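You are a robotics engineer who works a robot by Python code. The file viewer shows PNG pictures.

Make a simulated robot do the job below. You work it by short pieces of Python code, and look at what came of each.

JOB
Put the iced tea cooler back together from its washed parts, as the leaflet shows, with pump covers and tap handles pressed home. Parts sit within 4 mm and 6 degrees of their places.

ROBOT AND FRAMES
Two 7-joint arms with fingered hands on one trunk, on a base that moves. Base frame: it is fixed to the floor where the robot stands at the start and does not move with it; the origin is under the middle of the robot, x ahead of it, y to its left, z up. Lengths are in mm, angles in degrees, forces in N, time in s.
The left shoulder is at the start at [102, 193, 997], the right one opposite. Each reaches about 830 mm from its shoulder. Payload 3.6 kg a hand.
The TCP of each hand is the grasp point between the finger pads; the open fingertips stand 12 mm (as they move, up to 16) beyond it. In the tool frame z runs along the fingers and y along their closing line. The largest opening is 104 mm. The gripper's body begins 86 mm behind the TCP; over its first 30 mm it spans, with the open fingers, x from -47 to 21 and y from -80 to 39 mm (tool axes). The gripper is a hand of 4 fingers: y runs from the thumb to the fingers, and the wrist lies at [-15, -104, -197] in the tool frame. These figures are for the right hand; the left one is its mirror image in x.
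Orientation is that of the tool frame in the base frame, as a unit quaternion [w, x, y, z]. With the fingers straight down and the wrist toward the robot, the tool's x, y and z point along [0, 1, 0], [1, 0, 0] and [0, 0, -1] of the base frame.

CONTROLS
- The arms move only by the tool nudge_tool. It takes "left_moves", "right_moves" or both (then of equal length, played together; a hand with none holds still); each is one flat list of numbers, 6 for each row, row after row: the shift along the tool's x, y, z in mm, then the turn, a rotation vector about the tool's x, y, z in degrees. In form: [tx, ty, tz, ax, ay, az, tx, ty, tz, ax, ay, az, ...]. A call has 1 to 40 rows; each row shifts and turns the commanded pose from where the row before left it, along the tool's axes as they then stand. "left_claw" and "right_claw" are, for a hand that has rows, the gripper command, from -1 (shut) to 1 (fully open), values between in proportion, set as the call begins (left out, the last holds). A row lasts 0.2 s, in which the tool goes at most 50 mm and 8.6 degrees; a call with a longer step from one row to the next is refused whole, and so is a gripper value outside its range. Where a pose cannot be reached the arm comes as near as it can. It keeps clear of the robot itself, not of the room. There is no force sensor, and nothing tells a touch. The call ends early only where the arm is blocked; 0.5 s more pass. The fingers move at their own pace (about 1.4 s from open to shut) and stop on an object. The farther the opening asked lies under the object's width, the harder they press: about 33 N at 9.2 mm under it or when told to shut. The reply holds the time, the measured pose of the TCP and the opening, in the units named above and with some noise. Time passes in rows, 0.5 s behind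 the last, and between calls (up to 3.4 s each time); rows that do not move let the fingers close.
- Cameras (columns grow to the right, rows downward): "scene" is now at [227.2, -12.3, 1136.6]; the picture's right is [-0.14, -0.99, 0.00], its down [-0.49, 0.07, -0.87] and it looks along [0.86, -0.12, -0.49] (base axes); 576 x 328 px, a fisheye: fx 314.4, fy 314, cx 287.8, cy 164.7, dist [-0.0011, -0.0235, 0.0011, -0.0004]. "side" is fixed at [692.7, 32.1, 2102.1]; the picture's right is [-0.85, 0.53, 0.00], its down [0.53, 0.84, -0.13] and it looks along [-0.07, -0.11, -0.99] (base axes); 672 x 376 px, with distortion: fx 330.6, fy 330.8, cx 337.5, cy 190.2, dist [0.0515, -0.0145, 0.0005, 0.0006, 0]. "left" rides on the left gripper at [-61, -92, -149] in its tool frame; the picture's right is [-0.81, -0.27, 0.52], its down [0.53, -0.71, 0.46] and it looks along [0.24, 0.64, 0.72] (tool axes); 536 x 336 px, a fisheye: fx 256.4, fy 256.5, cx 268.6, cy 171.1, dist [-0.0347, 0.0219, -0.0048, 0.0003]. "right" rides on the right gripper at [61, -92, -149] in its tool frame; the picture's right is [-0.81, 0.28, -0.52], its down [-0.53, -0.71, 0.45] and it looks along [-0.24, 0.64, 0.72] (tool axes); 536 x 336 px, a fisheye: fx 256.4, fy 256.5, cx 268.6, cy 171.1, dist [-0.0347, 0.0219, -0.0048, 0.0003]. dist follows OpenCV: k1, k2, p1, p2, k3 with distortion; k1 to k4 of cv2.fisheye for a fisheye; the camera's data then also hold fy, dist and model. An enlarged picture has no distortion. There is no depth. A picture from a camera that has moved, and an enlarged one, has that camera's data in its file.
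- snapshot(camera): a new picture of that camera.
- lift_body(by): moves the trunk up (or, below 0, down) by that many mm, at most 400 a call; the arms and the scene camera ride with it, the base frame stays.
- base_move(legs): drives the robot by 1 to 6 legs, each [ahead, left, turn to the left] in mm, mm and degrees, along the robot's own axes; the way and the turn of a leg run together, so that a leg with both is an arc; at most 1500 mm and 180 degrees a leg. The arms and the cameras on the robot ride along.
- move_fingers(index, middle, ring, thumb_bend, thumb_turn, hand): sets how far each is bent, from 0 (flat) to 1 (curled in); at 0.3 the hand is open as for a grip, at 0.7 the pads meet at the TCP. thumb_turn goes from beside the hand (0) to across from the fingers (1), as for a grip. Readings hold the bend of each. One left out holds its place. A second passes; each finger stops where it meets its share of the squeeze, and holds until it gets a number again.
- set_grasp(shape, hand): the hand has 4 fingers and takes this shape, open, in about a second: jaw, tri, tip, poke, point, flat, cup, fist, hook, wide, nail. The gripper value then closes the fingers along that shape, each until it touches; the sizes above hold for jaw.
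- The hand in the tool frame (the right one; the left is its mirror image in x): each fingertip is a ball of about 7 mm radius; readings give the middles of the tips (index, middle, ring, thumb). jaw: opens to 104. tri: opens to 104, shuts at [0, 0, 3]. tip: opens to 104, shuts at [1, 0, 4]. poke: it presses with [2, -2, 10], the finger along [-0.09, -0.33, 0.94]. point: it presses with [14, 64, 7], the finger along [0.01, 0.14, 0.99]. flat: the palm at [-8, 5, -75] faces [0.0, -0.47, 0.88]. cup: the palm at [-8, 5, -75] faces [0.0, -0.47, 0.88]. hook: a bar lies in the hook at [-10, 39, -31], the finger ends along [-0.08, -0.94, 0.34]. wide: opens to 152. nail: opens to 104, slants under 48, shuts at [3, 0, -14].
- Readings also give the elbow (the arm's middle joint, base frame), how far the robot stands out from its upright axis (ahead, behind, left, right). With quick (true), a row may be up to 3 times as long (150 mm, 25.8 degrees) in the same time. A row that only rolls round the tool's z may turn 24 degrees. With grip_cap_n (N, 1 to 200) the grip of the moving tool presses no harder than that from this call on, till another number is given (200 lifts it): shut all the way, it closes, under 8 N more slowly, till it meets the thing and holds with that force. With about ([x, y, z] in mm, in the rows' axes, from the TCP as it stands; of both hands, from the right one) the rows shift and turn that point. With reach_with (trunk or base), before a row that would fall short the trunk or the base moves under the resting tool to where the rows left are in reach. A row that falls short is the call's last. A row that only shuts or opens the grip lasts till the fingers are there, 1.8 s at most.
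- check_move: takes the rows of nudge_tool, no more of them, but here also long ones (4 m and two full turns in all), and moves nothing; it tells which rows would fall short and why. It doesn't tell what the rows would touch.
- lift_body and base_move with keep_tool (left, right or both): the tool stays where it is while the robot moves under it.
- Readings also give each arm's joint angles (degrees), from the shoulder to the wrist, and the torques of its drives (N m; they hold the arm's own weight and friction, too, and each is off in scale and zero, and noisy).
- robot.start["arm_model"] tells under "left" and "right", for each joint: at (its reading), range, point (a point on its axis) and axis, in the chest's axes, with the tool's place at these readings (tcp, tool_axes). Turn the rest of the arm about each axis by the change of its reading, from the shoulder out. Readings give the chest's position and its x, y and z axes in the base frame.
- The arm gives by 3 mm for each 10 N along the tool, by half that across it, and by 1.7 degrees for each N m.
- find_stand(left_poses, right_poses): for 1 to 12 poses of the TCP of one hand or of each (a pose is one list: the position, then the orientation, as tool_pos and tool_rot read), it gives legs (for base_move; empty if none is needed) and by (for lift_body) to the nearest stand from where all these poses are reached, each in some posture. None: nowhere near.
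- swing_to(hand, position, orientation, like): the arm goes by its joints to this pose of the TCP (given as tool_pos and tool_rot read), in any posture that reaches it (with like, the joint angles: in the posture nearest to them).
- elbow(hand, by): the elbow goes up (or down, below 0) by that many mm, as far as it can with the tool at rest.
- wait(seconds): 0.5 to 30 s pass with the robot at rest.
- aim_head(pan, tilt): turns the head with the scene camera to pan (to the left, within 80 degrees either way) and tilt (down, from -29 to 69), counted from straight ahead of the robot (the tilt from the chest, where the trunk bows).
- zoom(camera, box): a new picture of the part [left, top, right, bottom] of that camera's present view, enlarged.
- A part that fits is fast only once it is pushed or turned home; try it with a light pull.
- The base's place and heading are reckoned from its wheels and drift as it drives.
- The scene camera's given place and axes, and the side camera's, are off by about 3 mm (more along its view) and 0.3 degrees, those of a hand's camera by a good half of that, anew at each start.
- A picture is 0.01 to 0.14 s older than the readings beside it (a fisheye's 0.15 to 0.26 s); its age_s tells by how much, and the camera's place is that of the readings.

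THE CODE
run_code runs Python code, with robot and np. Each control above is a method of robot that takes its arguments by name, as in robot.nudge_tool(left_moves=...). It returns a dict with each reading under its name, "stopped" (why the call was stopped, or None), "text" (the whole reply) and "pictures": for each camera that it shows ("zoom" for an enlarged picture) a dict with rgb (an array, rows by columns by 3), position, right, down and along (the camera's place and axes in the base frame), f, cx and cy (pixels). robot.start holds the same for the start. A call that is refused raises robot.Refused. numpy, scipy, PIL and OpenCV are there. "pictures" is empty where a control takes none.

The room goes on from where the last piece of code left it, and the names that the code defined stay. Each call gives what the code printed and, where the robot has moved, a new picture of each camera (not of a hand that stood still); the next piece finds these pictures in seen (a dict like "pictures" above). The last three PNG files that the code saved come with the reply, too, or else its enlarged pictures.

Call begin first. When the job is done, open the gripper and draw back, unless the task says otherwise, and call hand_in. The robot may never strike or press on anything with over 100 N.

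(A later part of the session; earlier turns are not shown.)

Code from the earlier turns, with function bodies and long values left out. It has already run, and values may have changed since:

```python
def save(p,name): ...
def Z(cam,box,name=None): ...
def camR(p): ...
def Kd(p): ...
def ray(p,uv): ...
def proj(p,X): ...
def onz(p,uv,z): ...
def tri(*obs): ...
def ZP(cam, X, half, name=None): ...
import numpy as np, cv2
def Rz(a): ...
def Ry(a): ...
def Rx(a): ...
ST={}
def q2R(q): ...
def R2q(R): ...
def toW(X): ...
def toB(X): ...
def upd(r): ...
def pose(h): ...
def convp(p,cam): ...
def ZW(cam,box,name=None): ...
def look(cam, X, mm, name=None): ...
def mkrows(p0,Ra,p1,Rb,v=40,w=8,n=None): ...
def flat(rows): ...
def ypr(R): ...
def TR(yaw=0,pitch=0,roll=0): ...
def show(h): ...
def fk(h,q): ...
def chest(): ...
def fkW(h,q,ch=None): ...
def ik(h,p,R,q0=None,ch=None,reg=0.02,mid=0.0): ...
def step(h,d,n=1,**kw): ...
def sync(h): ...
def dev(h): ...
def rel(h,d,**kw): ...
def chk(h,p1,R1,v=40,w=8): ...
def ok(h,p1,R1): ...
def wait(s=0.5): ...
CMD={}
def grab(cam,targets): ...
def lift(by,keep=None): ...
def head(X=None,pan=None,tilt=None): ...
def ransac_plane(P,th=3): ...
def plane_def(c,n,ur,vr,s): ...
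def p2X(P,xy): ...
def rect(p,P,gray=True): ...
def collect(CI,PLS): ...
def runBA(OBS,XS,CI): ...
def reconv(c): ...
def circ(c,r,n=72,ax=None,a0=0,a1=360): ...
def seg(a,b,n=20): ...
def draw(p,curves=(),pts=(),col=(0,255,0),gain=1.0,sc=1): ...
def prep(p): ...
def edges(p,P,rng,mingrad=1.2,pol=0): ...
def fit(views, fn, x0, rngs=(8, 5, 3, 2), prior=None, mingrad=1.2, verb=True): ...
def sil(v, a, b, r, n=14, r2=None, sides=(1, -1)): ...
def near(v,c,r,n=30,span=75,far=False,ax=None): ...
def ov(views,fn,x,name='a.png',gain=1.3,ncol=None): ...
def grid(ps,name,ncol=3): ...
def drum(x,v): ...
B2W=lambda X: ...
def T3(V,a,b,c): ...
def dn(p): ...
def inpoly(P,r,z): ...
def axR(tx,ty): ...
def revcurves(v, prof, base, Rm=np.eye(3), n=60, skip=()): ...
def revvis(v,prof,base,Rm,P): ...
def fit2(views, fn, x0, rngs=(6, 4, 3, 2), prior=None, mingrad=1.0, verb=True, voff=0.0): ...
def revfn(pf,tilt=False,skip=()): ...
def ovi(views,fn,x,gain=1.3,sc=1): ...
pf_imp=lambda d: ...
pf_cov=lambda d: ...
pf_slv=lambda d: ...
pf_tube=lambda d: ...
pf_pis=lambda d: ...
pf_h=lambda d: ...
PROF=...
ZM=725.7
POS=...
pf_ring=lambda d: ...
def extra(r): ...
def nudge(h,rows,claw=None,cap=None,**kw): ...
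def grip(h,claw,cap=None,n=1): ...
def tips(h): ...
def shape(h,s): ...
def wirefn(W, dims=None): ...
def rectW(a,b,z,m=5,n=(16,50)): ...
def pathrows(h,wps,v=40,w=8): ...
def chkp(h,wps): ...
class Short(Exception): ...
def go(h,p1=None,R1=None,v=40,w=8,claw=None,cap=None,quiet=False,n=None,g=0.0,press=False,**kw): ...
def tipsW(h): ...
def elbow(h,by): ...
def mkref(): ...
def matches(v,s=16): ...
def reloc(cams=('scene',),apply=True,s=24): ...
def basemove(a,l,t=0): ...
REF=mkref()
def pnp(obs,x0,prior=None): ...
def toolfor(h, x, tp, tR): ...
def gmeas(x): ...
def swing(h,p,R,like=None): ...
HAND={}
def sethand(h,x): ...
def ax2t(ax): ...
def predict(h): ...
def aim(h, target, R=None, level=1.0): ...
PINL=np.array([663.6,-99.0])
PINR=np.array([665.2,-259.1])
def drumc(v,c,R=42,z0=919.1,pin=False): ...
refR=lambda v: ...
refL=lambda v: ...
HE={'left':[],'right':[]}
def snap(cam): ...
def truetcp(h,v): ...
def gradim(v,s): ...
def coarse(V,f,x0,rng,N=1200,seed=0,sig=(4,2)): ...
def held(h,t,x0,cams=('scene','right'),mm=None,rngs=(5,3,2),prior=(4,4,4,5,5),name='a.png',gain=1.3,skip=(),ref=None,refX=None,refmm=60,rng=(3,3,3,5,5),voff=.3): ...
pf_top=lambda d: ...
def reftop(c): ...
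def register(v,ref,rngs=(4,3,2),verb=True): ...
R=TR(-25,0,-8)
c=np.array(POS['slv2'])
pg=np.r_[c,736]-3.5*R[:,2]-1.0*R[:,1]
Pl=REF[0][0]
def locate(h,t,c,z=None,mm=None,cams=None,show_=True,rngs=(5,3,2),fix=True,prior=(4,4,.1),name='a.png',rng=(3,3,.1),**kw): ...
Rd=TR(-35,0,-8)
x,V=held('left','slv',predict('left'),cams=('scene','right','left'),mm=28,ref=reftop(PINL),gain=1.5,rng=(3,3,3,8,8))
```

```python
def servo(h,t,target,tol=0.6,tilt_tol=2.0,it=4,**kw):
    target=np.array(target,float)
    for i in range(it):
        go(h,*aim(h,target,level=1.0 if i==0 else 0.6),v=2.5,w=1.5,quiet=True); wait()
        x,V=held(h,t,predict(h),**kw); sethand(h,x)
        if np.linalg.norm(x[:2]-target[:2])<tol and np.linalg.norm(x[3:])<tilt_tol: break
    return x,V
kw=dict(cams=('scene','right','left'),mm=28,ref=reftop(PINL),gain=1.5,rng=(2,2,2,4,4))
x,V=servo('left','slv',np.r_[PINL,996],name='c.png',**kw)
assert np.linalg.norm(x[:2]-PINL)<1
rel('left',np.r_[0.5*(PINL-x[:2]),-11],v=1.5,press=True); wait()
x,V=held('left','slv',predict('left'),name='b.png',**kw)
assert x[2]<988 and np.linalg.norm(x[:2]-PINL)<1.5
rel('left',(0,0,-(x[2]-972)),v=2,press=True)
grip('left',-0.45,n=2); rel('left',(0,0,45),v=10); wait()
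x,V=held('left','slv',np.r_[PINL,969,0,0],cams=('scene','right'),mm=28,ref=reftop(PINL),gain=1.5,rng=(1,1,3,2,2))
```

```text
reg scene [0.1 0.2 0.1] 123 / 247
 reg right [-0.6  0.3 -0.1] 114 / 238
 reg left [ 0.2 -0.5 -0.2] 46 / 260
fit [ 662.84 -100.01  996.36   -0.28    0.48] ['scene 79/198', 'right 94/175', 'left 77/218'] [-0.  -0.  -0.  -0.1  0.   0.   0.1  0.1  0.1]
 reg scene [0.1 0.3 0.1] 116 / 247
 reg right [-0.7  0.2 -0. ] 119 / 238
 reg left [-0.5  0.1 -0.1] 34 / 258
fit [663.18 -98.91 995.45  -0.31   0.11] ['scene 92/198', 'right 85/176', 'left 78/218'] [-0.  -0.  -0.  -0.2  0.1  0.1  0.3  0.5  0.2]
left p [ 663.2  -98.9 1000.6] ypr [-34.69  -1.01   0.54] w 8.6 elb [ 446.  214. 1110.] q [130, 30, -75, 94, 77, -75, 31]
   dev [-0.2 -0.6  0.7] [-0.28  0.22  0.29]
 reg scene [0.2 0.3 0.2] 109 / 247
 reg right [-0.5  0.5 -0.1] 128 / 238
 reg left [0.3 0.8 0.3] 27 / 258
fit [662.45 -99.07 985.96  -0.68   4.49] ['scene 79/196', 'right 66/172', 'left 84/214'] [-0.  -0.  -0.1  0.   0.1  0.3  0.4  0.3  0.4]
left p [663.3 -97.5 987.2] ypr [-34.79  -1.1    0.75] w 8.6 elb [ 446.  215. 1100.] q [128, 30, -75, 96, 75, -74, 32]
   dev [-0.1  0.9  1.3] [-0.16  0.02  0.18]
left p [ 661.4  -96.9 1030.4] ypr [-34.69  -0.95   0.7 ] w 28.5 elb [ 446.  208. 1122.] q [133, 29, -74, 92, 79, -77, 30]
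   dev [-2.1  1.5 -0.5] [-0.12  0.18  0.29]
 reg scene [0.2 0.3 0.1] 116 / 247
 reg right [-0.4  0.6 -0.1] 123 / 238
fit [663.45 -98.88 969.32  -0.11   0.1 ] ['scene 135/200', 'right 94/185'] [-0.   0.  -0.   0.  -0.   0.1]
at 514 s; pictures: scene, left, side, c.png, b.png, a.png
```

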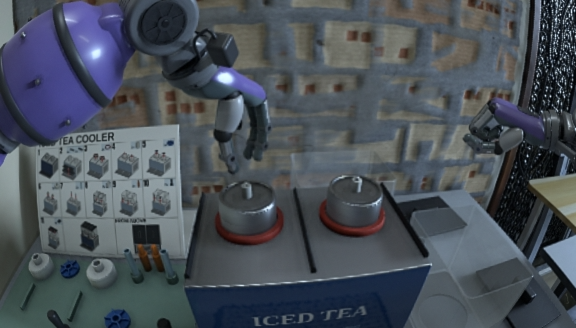

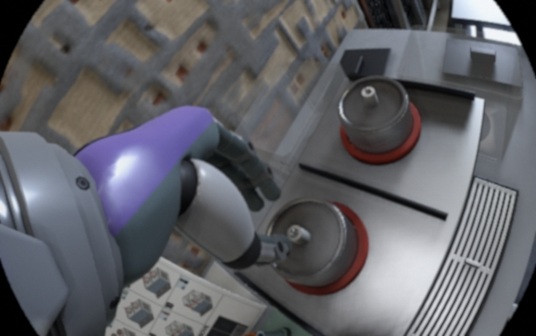

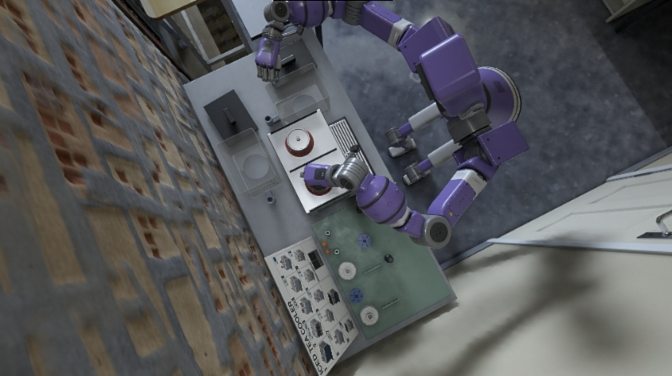

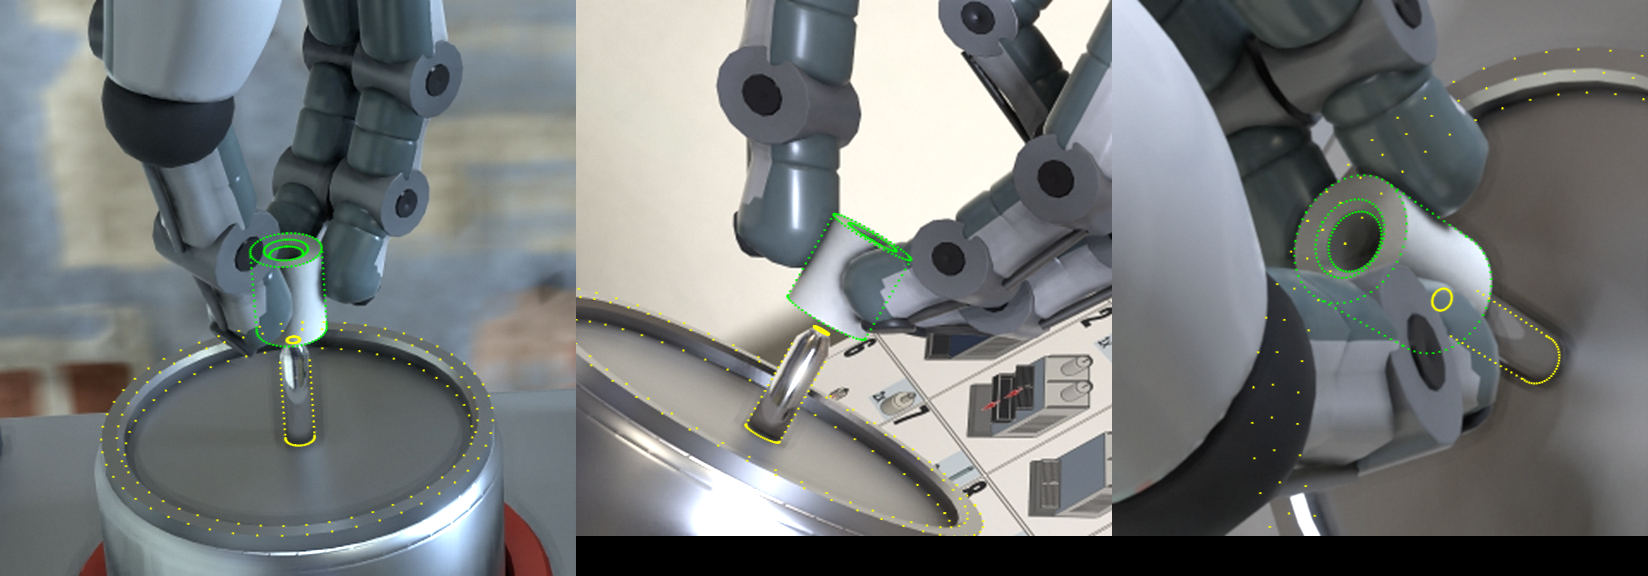

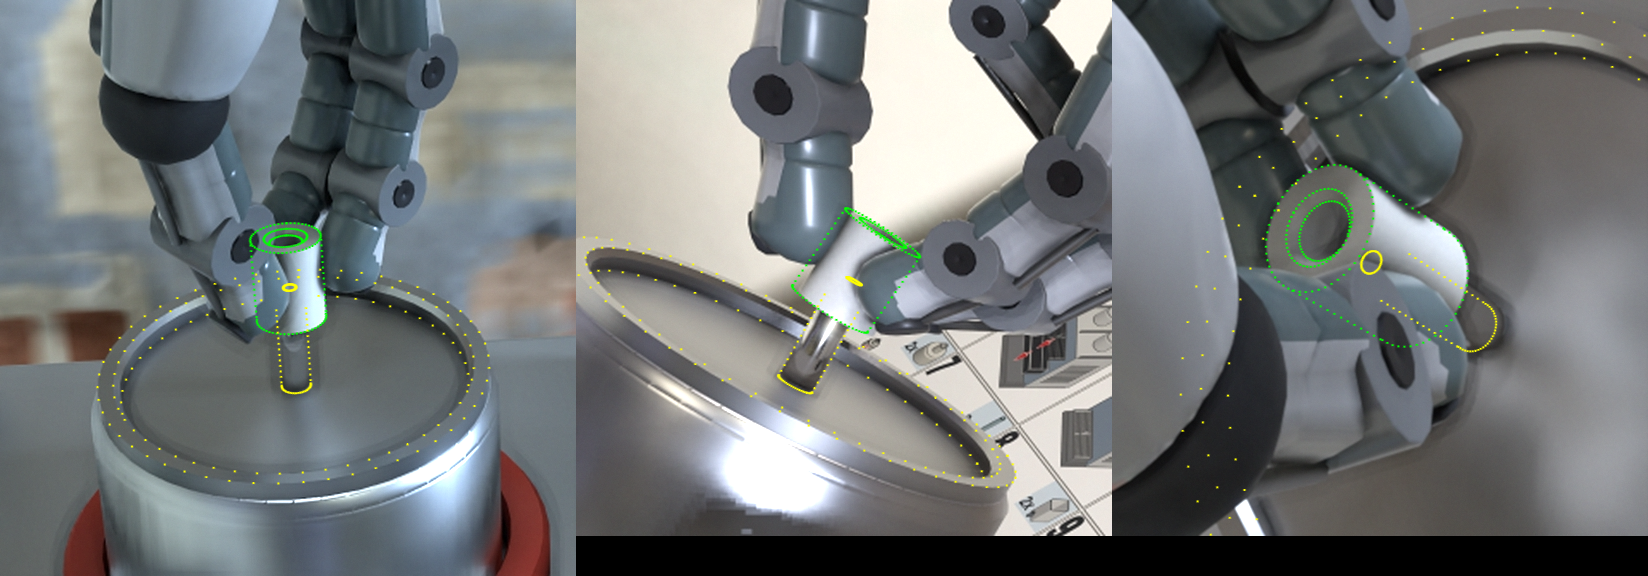

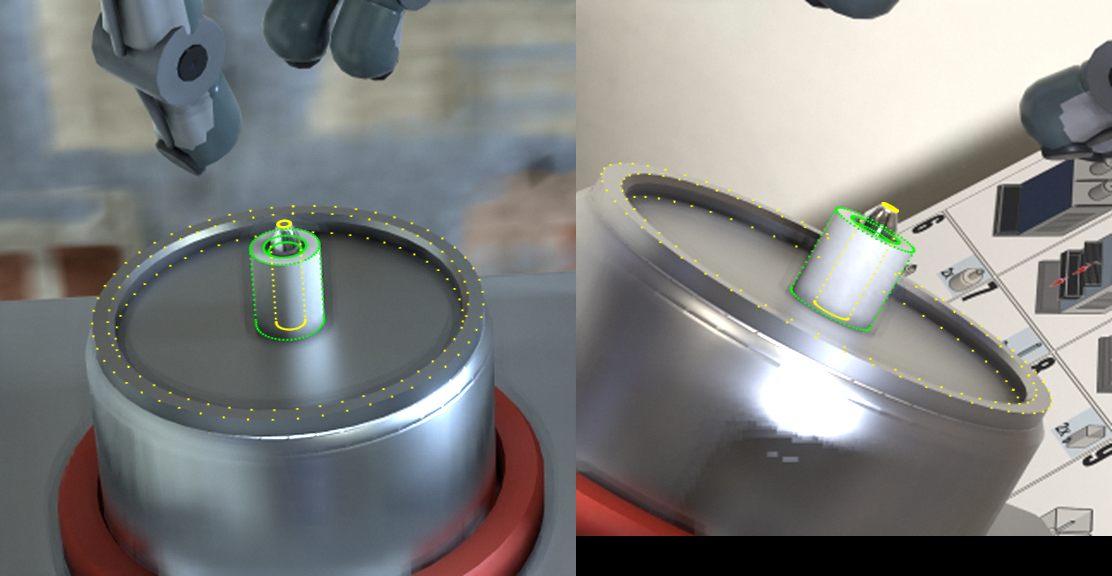

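```python
go('left',(660,100,1030),TR(-15),quiet=True,claw=0.27)
c=np.array(POS['imp1']); R=TR(3.5,-0.5)
go('left',np.r_[c-[20,0],900],R,g=.4,quiet=True)
go('left',np.r_[c,790],R,v=20,g=.3); head(np.r_[c,730]); print(ST['left_gripper_width'],tips('left').tolist())
x=locate('left','imp',c,mm=50)
```

```text
left p [728.9 347.5 788.7] ypr [ 3.67 -0.32  0.01] w 63.5 elb [ 335.  338. 1017.] q [106, 60, -76, 64, 78, -47, 9]
   dev [-0.9  0.8 -1.3] [-0.    0.18  0.17]
63.5 [[-8.9, 39.1, 4.3], [9.2, 40.0, 4.3], [24.1, -6.8, -54.5], [0.3, -41.4, 2.7]]
fit [729.75 346.55 725.69] ['scene 167/217', 'left 177/231'] [ 0.  -0.   0.  -0.1  0.   1.2]
 true-cmd [-0.1 -2.   0.3] read-cmd [-0.7  0.7 -0.8]
at 521 s; pictures: scene, left, side, a.png
```

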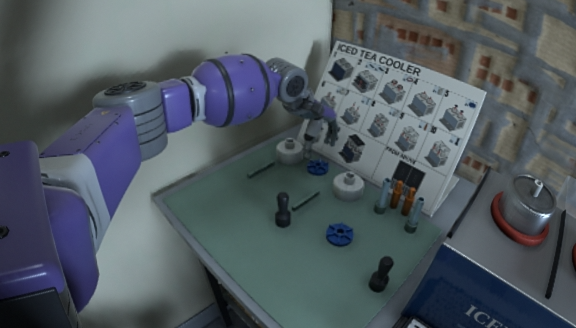

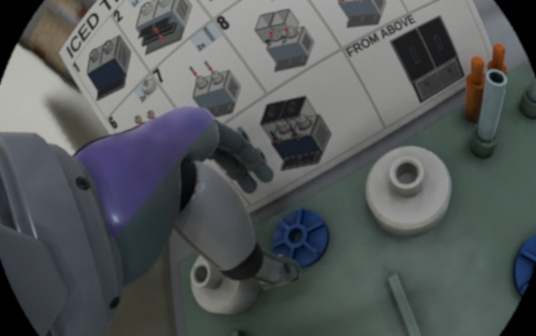

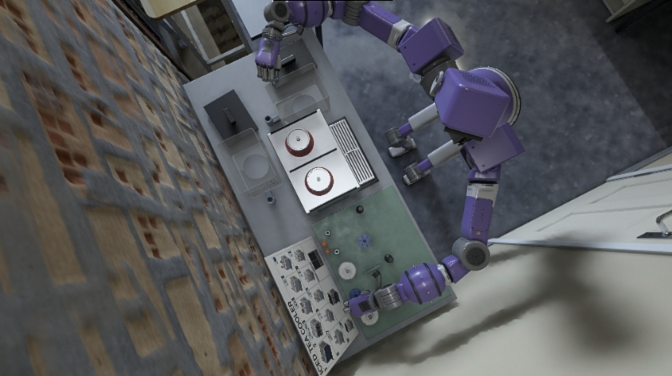

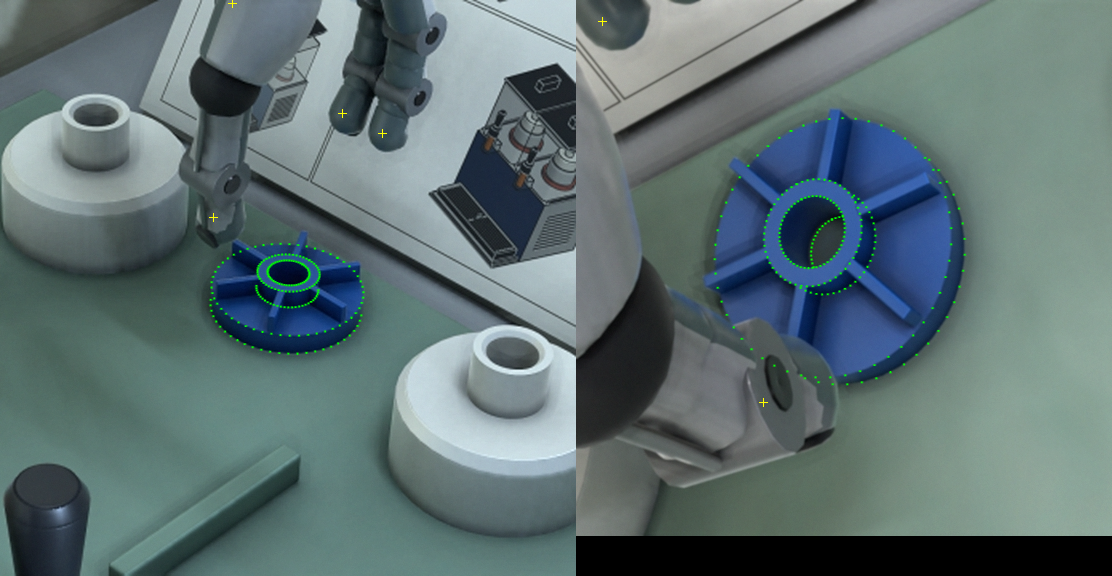

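```python
def snap(cam):
    r=robot.snapshot(camera=cam); q=convp(r['pictures'][cam],cam)
    if cam in HE:
        Rt=q2R(ST[cam+'_tool_rot']); d=Rt.T@(q['raw'][0]-np.array(ST[cam+'_tool_pos']))
        if abs(abs(d)-[61,92,149]).max()<4 and (not HE[cam] or np.linalg.norm(HE[cam][-1]-d)>0.5): HE[cam].append(d)
    return q
CMD['left']=(CMD['left'][0]+[0,0.8,0],CMD['left'][1])
c=x[:2]
go('left',np.r_[c,755],R,v=10,g=.3,quiet=True)
go('left',np.r_[c,736.3],R,v=4); print(tips('left').tolist())
grip('left',-0.2,cap=8); grip('left',-0.2,n=3); print(ST['left_gripper_width'],tips('left').tolist(),dev('left'))
rel('left',(0,0,15),v=3); wait(); print(ST['left_gripper_width'],tips('left').tolist())
x,V=held('left','imp',np.r_[c,ZM+14,0,0],cams=('scene','left'),gain=1.6,voff=.8); sethand('left',x)
```

```text
left p [731.1 346.9 736.3] ypr [ 3.34 -0.64  0.18] w 63.5 elb [341. 329. 997.] q [100, 57, -76, 59, 78, -41, 6]
   dev [ 1.4  0.4 -0. ] [ 0.18 -0.13 -0.15]
[[-8.9, 39.1, 4.3], [9.2, 40.0, 4.3], [24.1, -6.8, -54.5], [0.3, -41.4, 2.7]]
47.2 [[-9.0, 31.7, 4.2], [8.6, 32.8, 4.2], [24.3, -5.6, -65.0], [-0.5, -30.1, 3.7]] (array([ 2.  ,  2.43, -0.3 ]), array([ 0.26, -0.05, -0.15]))
left p [731.2 348.7 752.1] ypr [ 3.34 -0.64  0.34] w 46.9 elb [ 341.  332. 1004.] q [104, 58, -78, 60, 79, -42, 7]
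   dev [1.4 2.2 0.8] [ 0.35 -0.12 -0.15]
46.9 [[-9.0, 31.7, 4.2], [8.6, 32.8, 4.2], [24.3, -5.6, -65.0], [-0.5, -30.1, 3.7]]
fit [732.9  347.92 738.51  -0.47  -1.27] ['scene 153/216', 'left 155/227'] [-0.1  0.  -0.   0.8 -0.4  0.6]
at 528 s; pictures: scene, left, side, a.png
```

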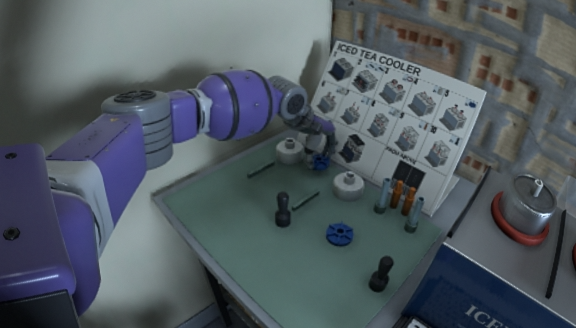

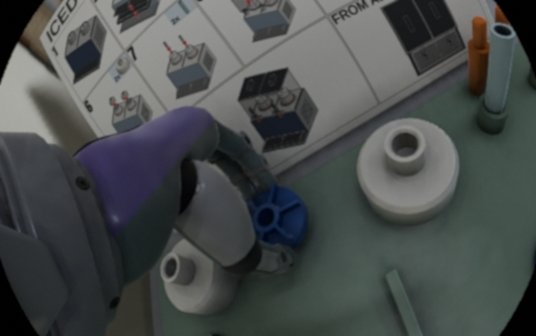

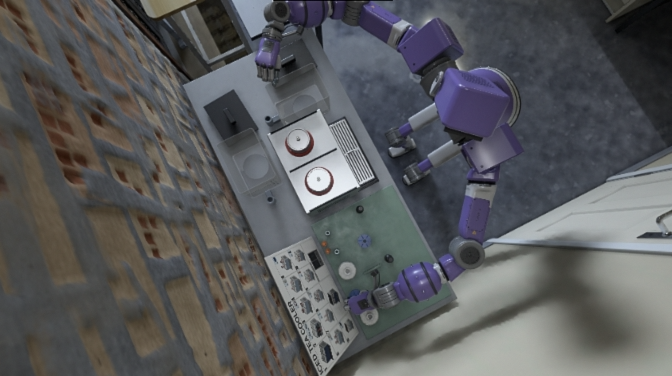

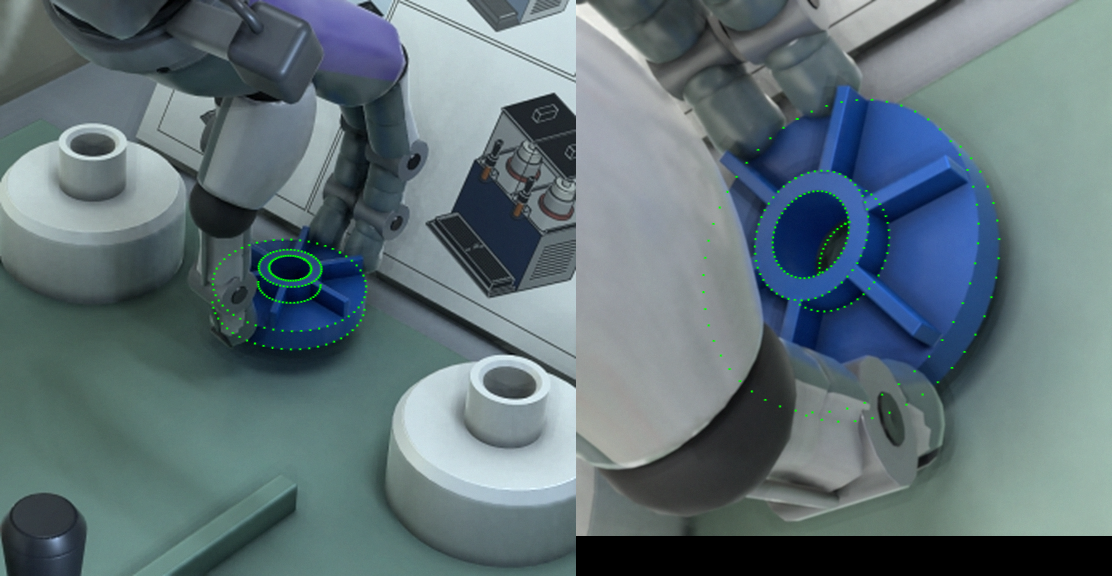

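```python
import time, inspect
show('left'); show('right')
print(HAND['left'])
print(PROF)
```

```text
left p [731.4 348.5 752.1] ypr [ 3.34 -0.64  0.34] w 46.9 elb [ 341.  332. 1004.] q [104, 58, -78, 60, 79, -42, 7]
right p [ 670.4 -449.  1029.2] ypr [ 50.08 -39.99  -0.03] w 0.0 elb [ 279. -586. 1006.] q [87, 68, -27, 79, 130, -61, -54]
(array([ 1.18,  3.11, 12.82]), array([ 0.01, -0.01, -1.  ]))
{'imp': [(7.4, 0), (27, 0), (27, 8), (11, 8), (11, 15), (7.4, 15)], 'cov': [(0, 0), (35, 0), (35, 27), (32, 30), (12.5, 30), (12.5, 48), (9.9, 48), (8.4, 46.5), (8.4, 30), (0, 30)], 'slv': [(3.3, 0), (7, 0), (7, 18), (4.3, 18), (3.3, 17)], 'pis': [(0, 0), (8, 0), (10, 3), (10, 49), (9, 50), (6, 50), (6, 69.5), (4, 72), (0, 72)], 'h': [(0, 0), (15.9, 0), (15.9, 23.5), (8.4, 26.7), (12, 69.7), (8.6, 75.8), (0, 75.8)], 'tube': [(6, 0), (8, 0), (8, 85), (6, 85)], 'ring': [(43.5, 0), (51, 0), (52, 2), (52, 8), (51, 10), (43.5, 10), (42.6, 8), (42.6, 2)]}
at 528 s; pictures: none, as the robot has not moved
```

```python
p,R=CMD['left']
print(p, R.round(2))
print(chkp('left',[(np.array([730,346,900.]),R),(np.array([690,300,1030.]),R),(np.array([665,0,1035.]),TR(-25,0,0)),(np.array([665,-259,1035.]),TR(-40,0,0))]))
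```

```text
[729.75 346.55 751.3 ] [[-0.06  1.    0.01]
 [ 1.    0.06  0.  ]
 [-0.    0.01 -1.  ]]
every row is in reach
at 528 s; pictures: scene, side
```

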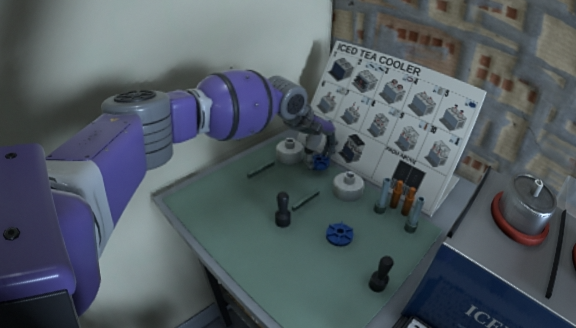

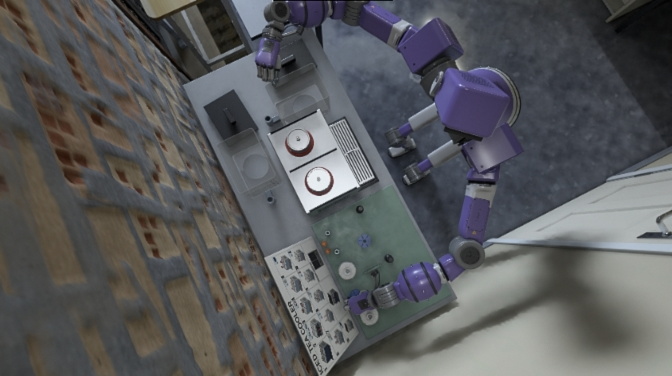

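```python
p,R=CMD['left']
go('left',[725,346,860],R,v=25)
go('left',[690,300,1035],R,v=40)
go('left',[665,0,1035],TR(-25,0,0))
go('left',[665,-255,1035],TR(-38,0,0))
head(np.array([PINR[0],PINR[1],1000]))
wait(0.5)
print(predict('left'))
x,V=held('left','imp',predict('left'),cams=('scene','right','left'),mm=50,ref=reftop(PINR),refX=np.array([PINR[0],PINR[1],975]))
print(x)
```

```text
left p [724.2 348.5 860.4] ypr [ 3.34 -0.72  0.26] w 46.6 elb [ 328.  346. 1045.] q [114, 63, -76, 68, 78, -56, 9]
   dev [-0.8  2.5  0.4] [ 0.27 -0.21 -0.15]
left p [ 689.9  300.5 1034.2] ypr [ 3.34 -0.64  0.34] w 40.9 elb [ 329.  346. 1101.] q [133, 62, -70, 78, 76, -81, 17]
   dev [-0.1  0.5 -0.8] [ 0.35 -0.12 -0.15]
left p [ 666.3    0.3 1034.5] ypr [-24.99  -0.03   0.51] w 42.3 elb [ 415.  265. 1115.] q [132, 41, -71, 96, 79, -81, 30]
   dev [ 1.3  0.3 -0.5] [ 0.45 -0.24  0.01]
left p [ 666.1 -255.3 1036.2] ypr [-37.71   0.05  -0.11] w 42.3 elb [ 467.   65. 1141.] q [136, 2, -75, 68, 77, -76, 30]
   dev [ 1.1 -0.3  1.2] [-0.06  0.1   0.29]
[ 668.18 -255.99 1022.18   -0.89   -0.25]
 reg scene [ 0.4  0.7 -0. ] 125 / 249
 reg right [-0.3  0.9 -0.3] 143 / 245
fit [ 669.16 -257.3  1021.94   -0.22    1.87] ['scene 27/215', 'right 38/209', 'left 24/225'] [ 0.  -0.   0.   0.1 -0.  -0.  -0.1  0.1 -0.1]
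[ 669.16 -257.3  1021.94   -0.22    1.87]
at 537 s; pictures: scene, left, side, a.png
```

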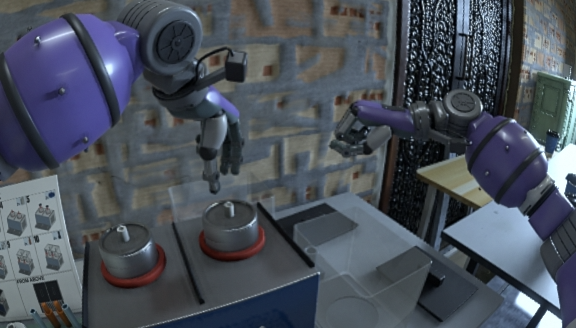

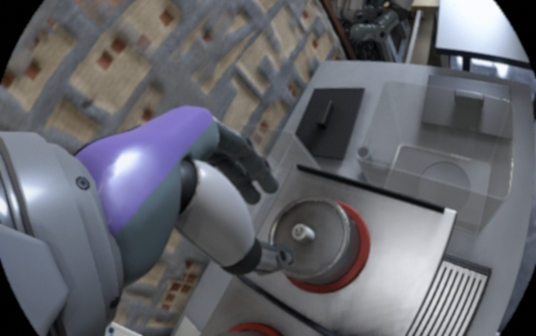

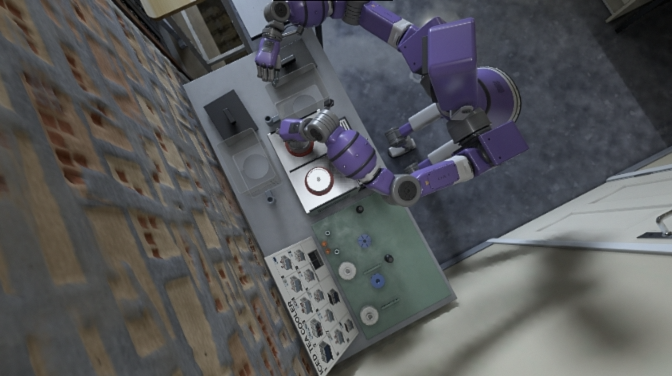

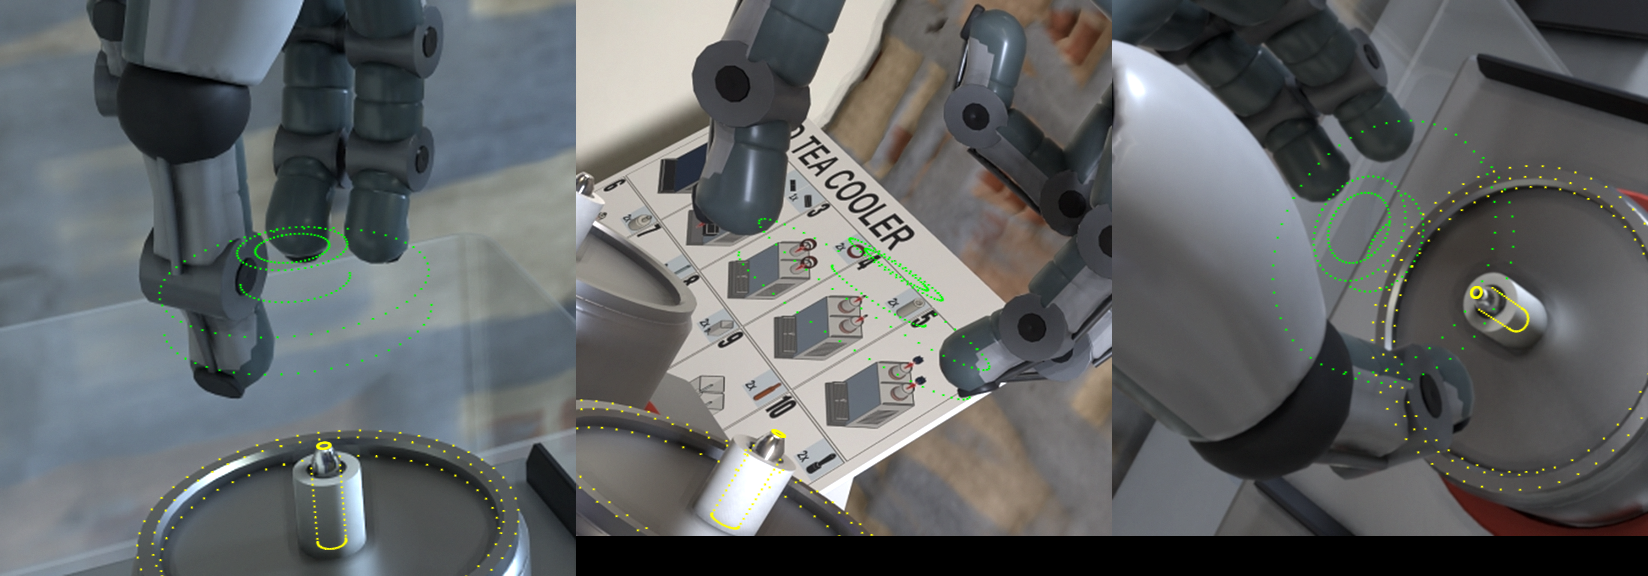

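```python
head(np.array([660,270,730]))
wait(0.5)
p1=look('scene',np.array([660,270,735.]),200)
p2=look('side',np.array([660,270,735.]),250)
grid([p1,p2],'a.png',2)
```

```text
at 540 s; pictures: scene, side, a.png
```

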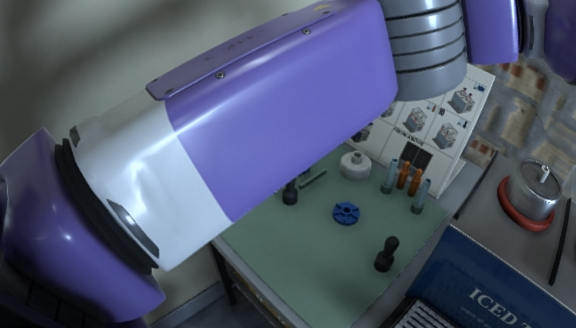

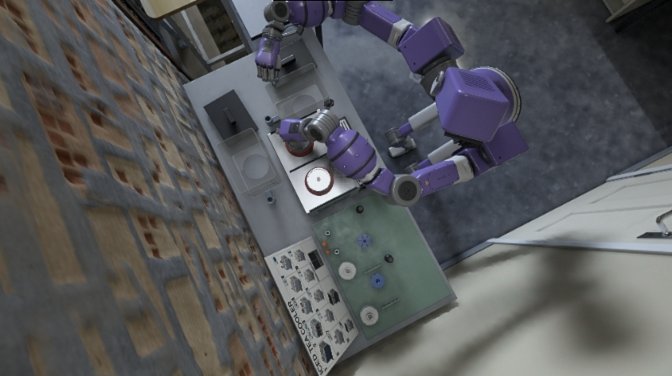

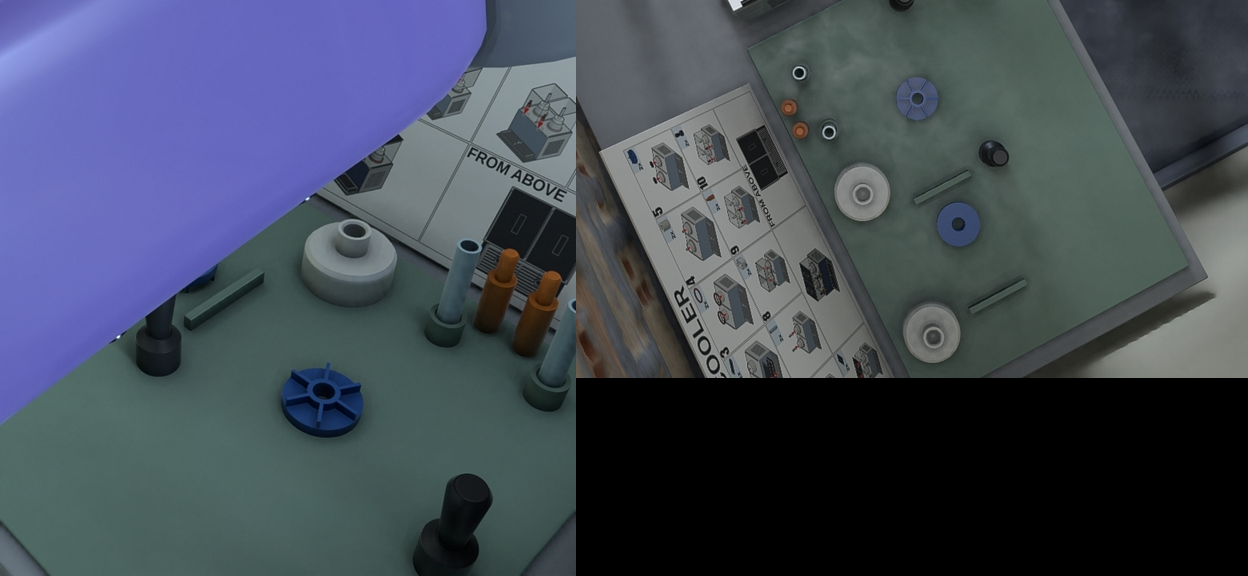

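```python
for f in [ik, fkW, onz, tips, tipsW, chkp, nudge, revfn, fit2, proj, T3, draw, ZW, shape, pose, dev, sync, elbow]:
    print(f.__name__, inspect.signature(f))
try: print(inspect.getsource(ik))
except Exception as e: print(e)
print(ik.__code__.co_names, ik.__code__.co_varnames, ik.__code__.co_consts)
am=robot.start['arm_model']
for h in ('left','right'):
    print(h, am[h] if not isinstance(am[h],dict) else {k:(v if k!='joints' else [(j['range']) for j in v]) for k,v in am[h].items()})
print(onz(p2,(958-576)*p2['rgb'].shape[1]/672,224*p2['rgb'].shape[1]/672,741) if True else '')
print(p2['rgb'].shape)
```

```text
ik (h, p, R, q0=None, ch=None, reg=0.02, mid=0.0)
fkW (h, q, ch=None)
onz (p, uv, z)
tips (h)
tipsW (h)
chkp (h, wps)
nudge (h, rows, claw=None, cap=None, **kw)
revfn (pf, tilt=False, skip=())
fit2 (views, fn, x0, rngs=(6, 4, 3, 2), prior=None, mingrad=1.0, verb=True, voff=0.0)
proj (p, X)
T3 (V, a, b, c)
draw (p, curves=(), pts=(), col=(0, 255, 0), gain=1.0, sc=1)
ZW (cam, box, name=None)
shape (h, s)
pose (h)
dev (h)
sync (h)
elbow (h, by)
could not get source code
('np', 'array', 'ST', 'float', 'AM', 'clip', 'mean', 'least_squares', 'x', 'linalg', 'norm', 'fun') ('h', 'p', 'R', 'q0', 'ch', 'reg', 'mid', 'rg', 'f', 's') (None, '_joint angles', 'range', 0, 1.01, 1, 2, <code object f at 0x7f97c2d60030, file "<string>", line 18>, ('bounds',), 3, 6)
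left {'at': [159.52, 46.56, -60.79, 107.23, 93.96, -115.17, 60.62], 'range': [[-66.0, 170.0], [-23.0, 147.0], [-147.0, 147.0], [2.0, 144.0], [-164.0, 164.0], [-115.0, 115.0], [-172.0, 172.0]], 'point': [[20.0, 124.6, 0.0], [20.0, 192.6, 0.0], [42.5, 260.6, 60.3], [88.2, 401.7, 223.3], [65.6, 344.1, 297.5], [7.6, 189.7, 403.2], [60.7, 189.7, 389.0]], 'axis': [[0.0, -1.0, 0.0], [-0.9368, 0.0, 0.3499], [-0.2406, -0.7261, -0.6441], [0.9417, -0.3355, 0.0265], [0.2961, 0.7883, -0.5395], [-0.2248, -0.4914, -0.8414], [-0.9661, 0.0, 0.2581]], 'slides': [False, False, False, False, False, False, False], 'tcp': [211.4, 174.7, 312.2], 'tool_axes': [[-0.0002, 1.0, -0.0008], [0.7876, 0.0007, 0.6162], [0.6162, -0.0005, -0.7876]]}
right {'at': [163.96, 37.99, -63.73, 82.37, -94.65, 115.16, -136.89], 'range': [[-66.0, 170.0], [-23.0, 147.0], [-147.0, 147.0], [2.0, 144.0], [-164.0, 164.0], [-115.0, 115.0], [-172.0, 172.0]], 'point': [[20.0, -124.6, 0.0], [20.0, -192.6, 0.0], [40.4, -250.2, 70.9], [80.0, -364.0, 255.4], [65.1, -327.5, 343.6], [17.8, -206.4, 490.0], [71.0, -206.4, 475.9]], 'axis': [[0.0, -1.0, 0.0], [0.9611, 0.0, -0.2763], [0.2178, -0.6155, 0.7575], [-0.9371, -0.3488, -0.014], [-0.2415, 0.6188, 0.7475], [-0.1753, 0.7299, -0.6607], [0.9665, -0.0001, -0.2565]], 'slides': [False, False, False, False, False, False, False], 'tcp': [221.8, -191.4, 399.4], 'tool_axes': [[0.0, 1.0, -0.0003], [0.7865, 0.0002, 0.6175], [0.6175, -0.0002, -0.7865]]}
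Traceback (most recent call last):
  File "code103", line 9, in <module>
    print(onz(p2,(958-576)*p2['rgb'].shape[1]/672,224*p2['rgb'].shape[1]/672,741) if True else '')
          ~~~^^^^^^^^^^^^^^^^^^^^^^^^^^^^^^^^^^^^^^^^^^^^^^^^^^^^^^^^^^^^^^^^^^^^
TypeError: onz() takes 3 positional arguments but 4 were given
at 540 s; pictures: none, as the robot has not moved
```

```python
print(p2['rgb'].shape)
s=p2['rgb'].shape[1]/672
print(onz(p2,((958-576)*s,224*s),741))
print(ik('left',np.array([600,300,850.]),TR(0,0,0)))
print(ST.keys())
```

```text
(378, 672, 3)
[627.6  333.01 741.  ]
(array([118.91,  85.12, -88.51, 106.48,  72.49, -52.44,  27.16]), np.float64(0.00941223953484287), np.float64(0.004926849595988267))
dict_keys(['stopped', 'text', 'clock', 'left_tool_pos', 'left_tool_rot', 'left_gripper_width', 'left_shape', 'left_bend', 'left_fingertips', 'left_joint angles', 'left_joint torques', 'left_elbow', 'right_tool_pos', 'right_tool_rot', 'right_gripper_width', 'right_shape', 'right_bend', 'right_fingertips', 'right_joint angles', 'right_joint torques', 'right_elbow', 'trunk travel left (down, up)', 'robot x, y, heading', 'stands out', 'chest position', 'chest axes', 'head pan, tilt', "left joints allow a turn about the tool's z of", "right joints allow a turn about the tool's z of", 'right hand out of reach, approached as far as the arm can', 'left hand out of reach, approached as far as the arm can'])
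at 540 s; pictures: none, as the robot has not moved
```

```python
PROF['impu']=[(7.4,0),(11,0),(11,7),(27,7),(27,15),(7.4,15)]
go('left',[665,0,1035],TR(-20,0,0),claw=0.4,quiet=True)
go('left',[640,300,1000],TR(0,0,0),quiet=True)
go('left',[628,333,800],TR(0,0,0),v=30,g=0.5)
head(np.array([628,333,735.]))
wait(0.5)
c=locate('left','impu',(627.6,333.0),mm=50,cams=('scene','left','side'))
print(c)
print(tips('left'))
```

```text
left p [628.9 334.2 799.1] ypr [0.02 0.   0.  ] w 70.8 elb [ 238.  384. 1040.] q [99, 80, -73, 93, 74, -46, 18]
   dev [ 0.9  1.2 -0.9] [-0.    0.    0.02]
fit [627.39 333.11 725.68] ['scene 63/135', 'left 78/152', 'side 71/156'] [ 0.   0.   0.1 -0.7 -0.1  0.7  0.2  0.   0.1]
 true-cmd [ 0.7 -0.6  1.8] read-cmd [ 0.1 -0.5  1.1]
[627.39 333.11 725.68]
[[ -9.   43.    4.8]
 [  9.   43.    4.3]
 [ 25.2  -7.4 -55.9]
 [ -0.1 -44.1   2.9]]
at 548 s; pictures: scene, left, side, a.png
```

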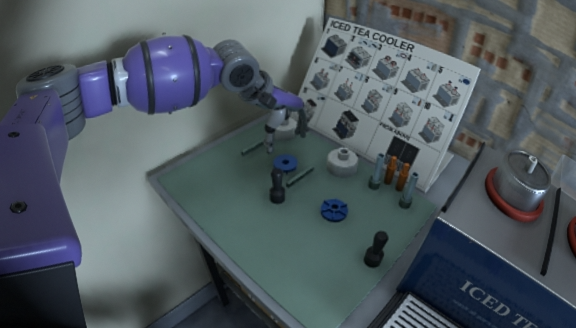

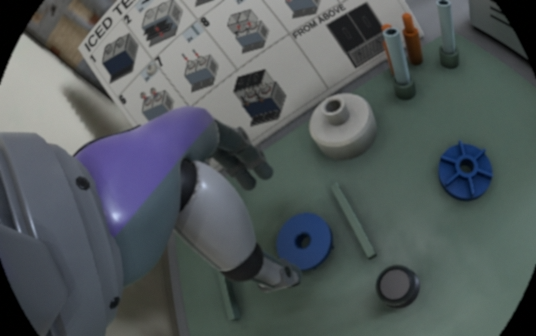

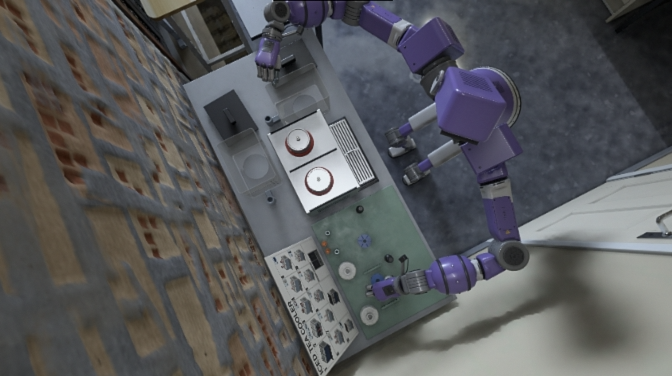

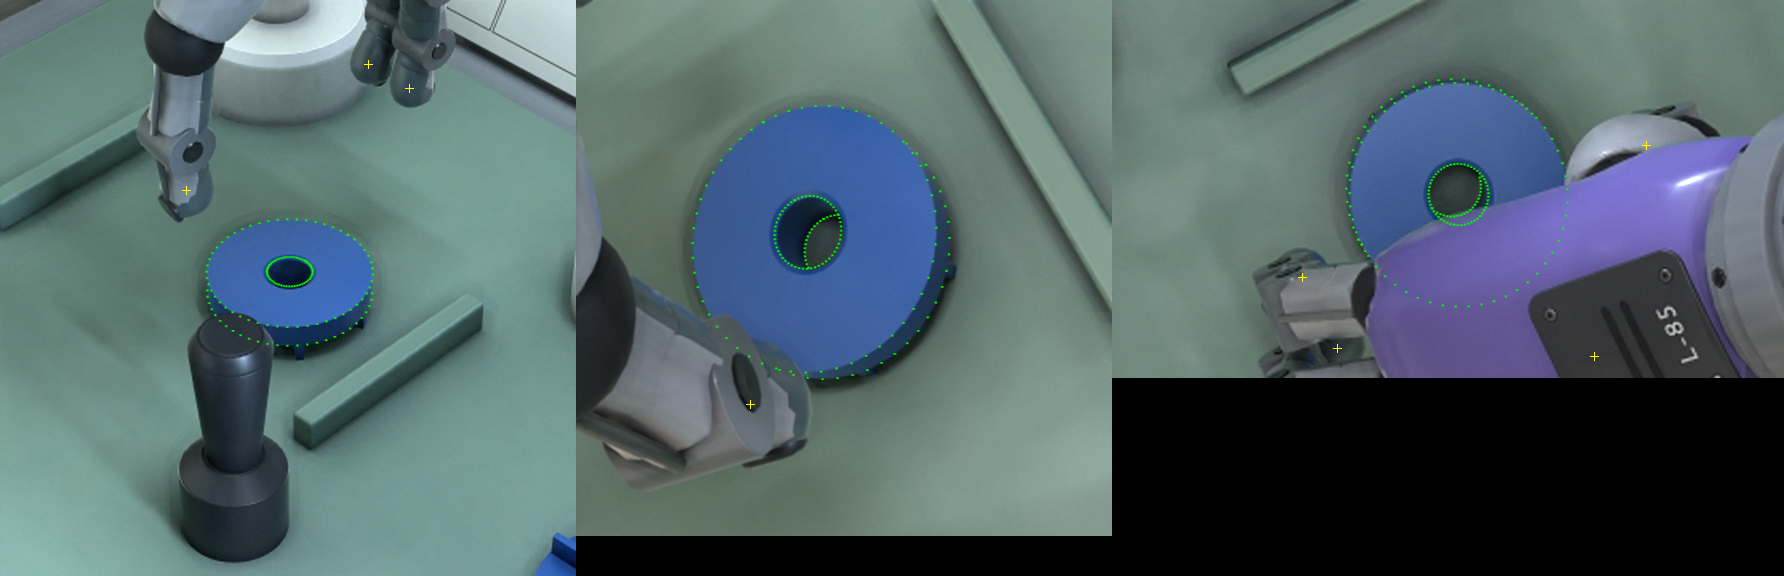

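```python
def Rzy(z,y):
    z=np.array(z,float); z/=np.linalg.norm(z); y=np.array(y,float); y-=z*(y@z); y/=np.linalg.norm(y)
    return np.column_stack([np.cross(y,z),y,z])
def Rh(phi,rho,el=0):
    # tool z horizontal at azimuth phi (elevation el); tool y: rho=0 -> horizontal away from the robot, rho=+90 -> down
    z=np.array([np.cos(np.radians(phi))*np.cos(np.radians(el)),np.sin(np.radians(phi))*np.cos(np.radians(el)),np.sin(np.radians(el))])
    hz=np.array([-z[1],z[0],0]); hz/=np.linalg.norm(hz)
    if hz[0]<0: hz=-hz
    dn=np.array([0,0,-1.]); dn-=z*(dn@z); dn/=np.linalg.norm(dn)
    return Rzy(z,hz*np.cos(np.radians(rho))+dn*np.sin(np.radians(rho)))
qL=np.array(ST['left_joint angles']); qR=np.array(ST['right_joint angles'])
P=np.array([520,180,860.])
for phi in (-90,-110,-70):
  for rho in (-45,0,45,90):
    q,e1,e2=ik('left',P,Rh(phi,rho),qL)
    q2,f1,f2=ik('right',P,Rh(phi+180,rho),qR)
    print(phi,rho,'L',q.round(),round(e1,1),round(e2,1),' R',q2.round(),round(f1,1),round(f2,1))
```

```text
-90 -45 L [ 81.  72. -91.  76.  37.  87.  87.] 0.0 0.0  R [ 77.   3. -87.  78.  67.  37.  25.] 0.0 0.0
-90 0 L [ 22.  41.  21.  95. 130. -66.   6.] 0.0 0.0  R [ 32. -22. -35.  97.  34. -28.  40.] 0.0 0.0
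-90 45 L [ 18.  60.  17. 101. 121. -66.  56.] 0.0 0.0  R [ 43. -22. -38. 103.  14. -63. 103.] 0.0 0.0
-90 90 L [ 95.  82. -76.  91. 141. -75.  83.] 0.0 0.0  R [ 138.   -4. -125.   93.  163.   -2.  121.] 0.0 0.0
-110 -45 L [  54.   42.   -9.   55.  157. -103.  -46.] 0.0 0.0  R [ 59.  -3. -74.  82.  73.  38.  -7.] 0.0 0.0
-110 0 L [ 47.  66. -26.  76. 163. -76. -17.] 0.0 0.0  R [ 33. -18. -52.  96. 126.  24. -52.] 0.0 0.0
-110 45 L [ 84.  79. -69.  83. 154. -72.  26.] 0.0 0.0  R [ 39. -21. -51. 104. 163.  59. -45.] 0.0 0.0
-110 90 L [ 99.  69. -74.  75. 134. -96.  73.] 0.0 0.0  R [ 157.  -22. -138.  102.  163.   24.  158.] 0.8 0.7
-70 -45 L [ 71.  79. -88.  93.  54.  77.  65.] 0.0 0.0  R [ 61. -11. -43.  63. 138. -45. -68.] 0.0 0.0
-70 0 L [ 79.  93. -94. 112.  62.  46.  95.] 0.0 0.0  R [ 53.  -9. -42.  87.  68. -33.  33.] 0.0 0.0
-70 45 L [ 10.  42.  32. 118.  97. -60.  79.] 0.0 0.0  R [ 61. -12. -39.  92.  46. -65.  93.] 0.0 0.0
-70 90 L [ 93.  94. -80. 107. 144. -51.  92.] 0.0 0.0  R [ 128.   -3. -116.   74.  160.  -33.  103.] 0.0 0.0
at 548 s; pictures: none, as the robot has not moved
```

```python
POS['imp1']=c[:2]
go('left',[c[0]+0.5,c[1],760],TR(0,0,0),v=20,claw=0.3,g=0.5)
go('left',[c[0]+0.5,c[1],739.5],TR(0,0,0),v=6,press=True)
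grip('left',-0.3,cap=10,n=6)
show('left'); print(tips('left')); print(dev('left'))
rel('left',[0,0,12],v=4)
wait(0.5)
x,V=held('left','impu',[c[0],c[1],ZM+12,0,0],cams=('scene','left'),mm=45)
show('left'); print(tips('left'))
```

```text
left p [626.6 333.5 760.3] ypr [0.02 0.   0.  ] w 66.5 elb [ 245.  383. 1029.] q [94, 78, -75, 91, 72, -40, 20]
   dev [-1.3  0.4  0.3] [-0.    0.    0.02]
left p [628.2 332.3 738.1] ypr [0.02 0.   0.  ] w 66.5 elb [ 253.  379. 1025.] q [96, 77, -80, 90, 71, -37, 21]
   dev [ 0.3 -0.8 -1.4] [-0.    0.    0.02]
left p [628.1 332.6 738.3] ypr [0.02 0.   0.  ] w 45.6 elb [ 253.  379. 1025.] q [96, 77, -80, 90, 71, -37, 21]
[[ -9.1  29.4   4.1]
 [  9.1  30.8   3.7]
 [ 24.7  -5.2 -65. ]
 [ -0.6 -31.4   3. ]]
(array([ 0.18, -0.54, -1.2 ]), array([-0.  ,  0.  ,  0.02]))
left p [627.8 334.3 749.8] ypr [0.02 0.   0.  ] w 45.6 elb [ 249.  385. 1030.] q [97, 78, -79, 91, 72, -38, 20]
   dev [-0.1  1.2 -1.7] [-0.    0.    0.02]
fit [629.31 335.41 735.54  -0.29  -0.95] ['scene 31/134', 'left 48/148'] [-0.   0.   0.   0.  -0.1 -0.1]
left p [627.8 334.6 749.7] ypr [0.02 0.   0.  ] w 45.6 elb [ 249.  385. 1030.] q [97, 78, -79, 91, 72, -38, 20]
[[ -9.1  29.4   4.1]
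 [  9.1  30.8   3.7]
 [ 24.7  -5.2 -65. ]
 [ -0.6 -31.4   3. ]]
at 554 s; pictures: scene, left, side, a.png
```

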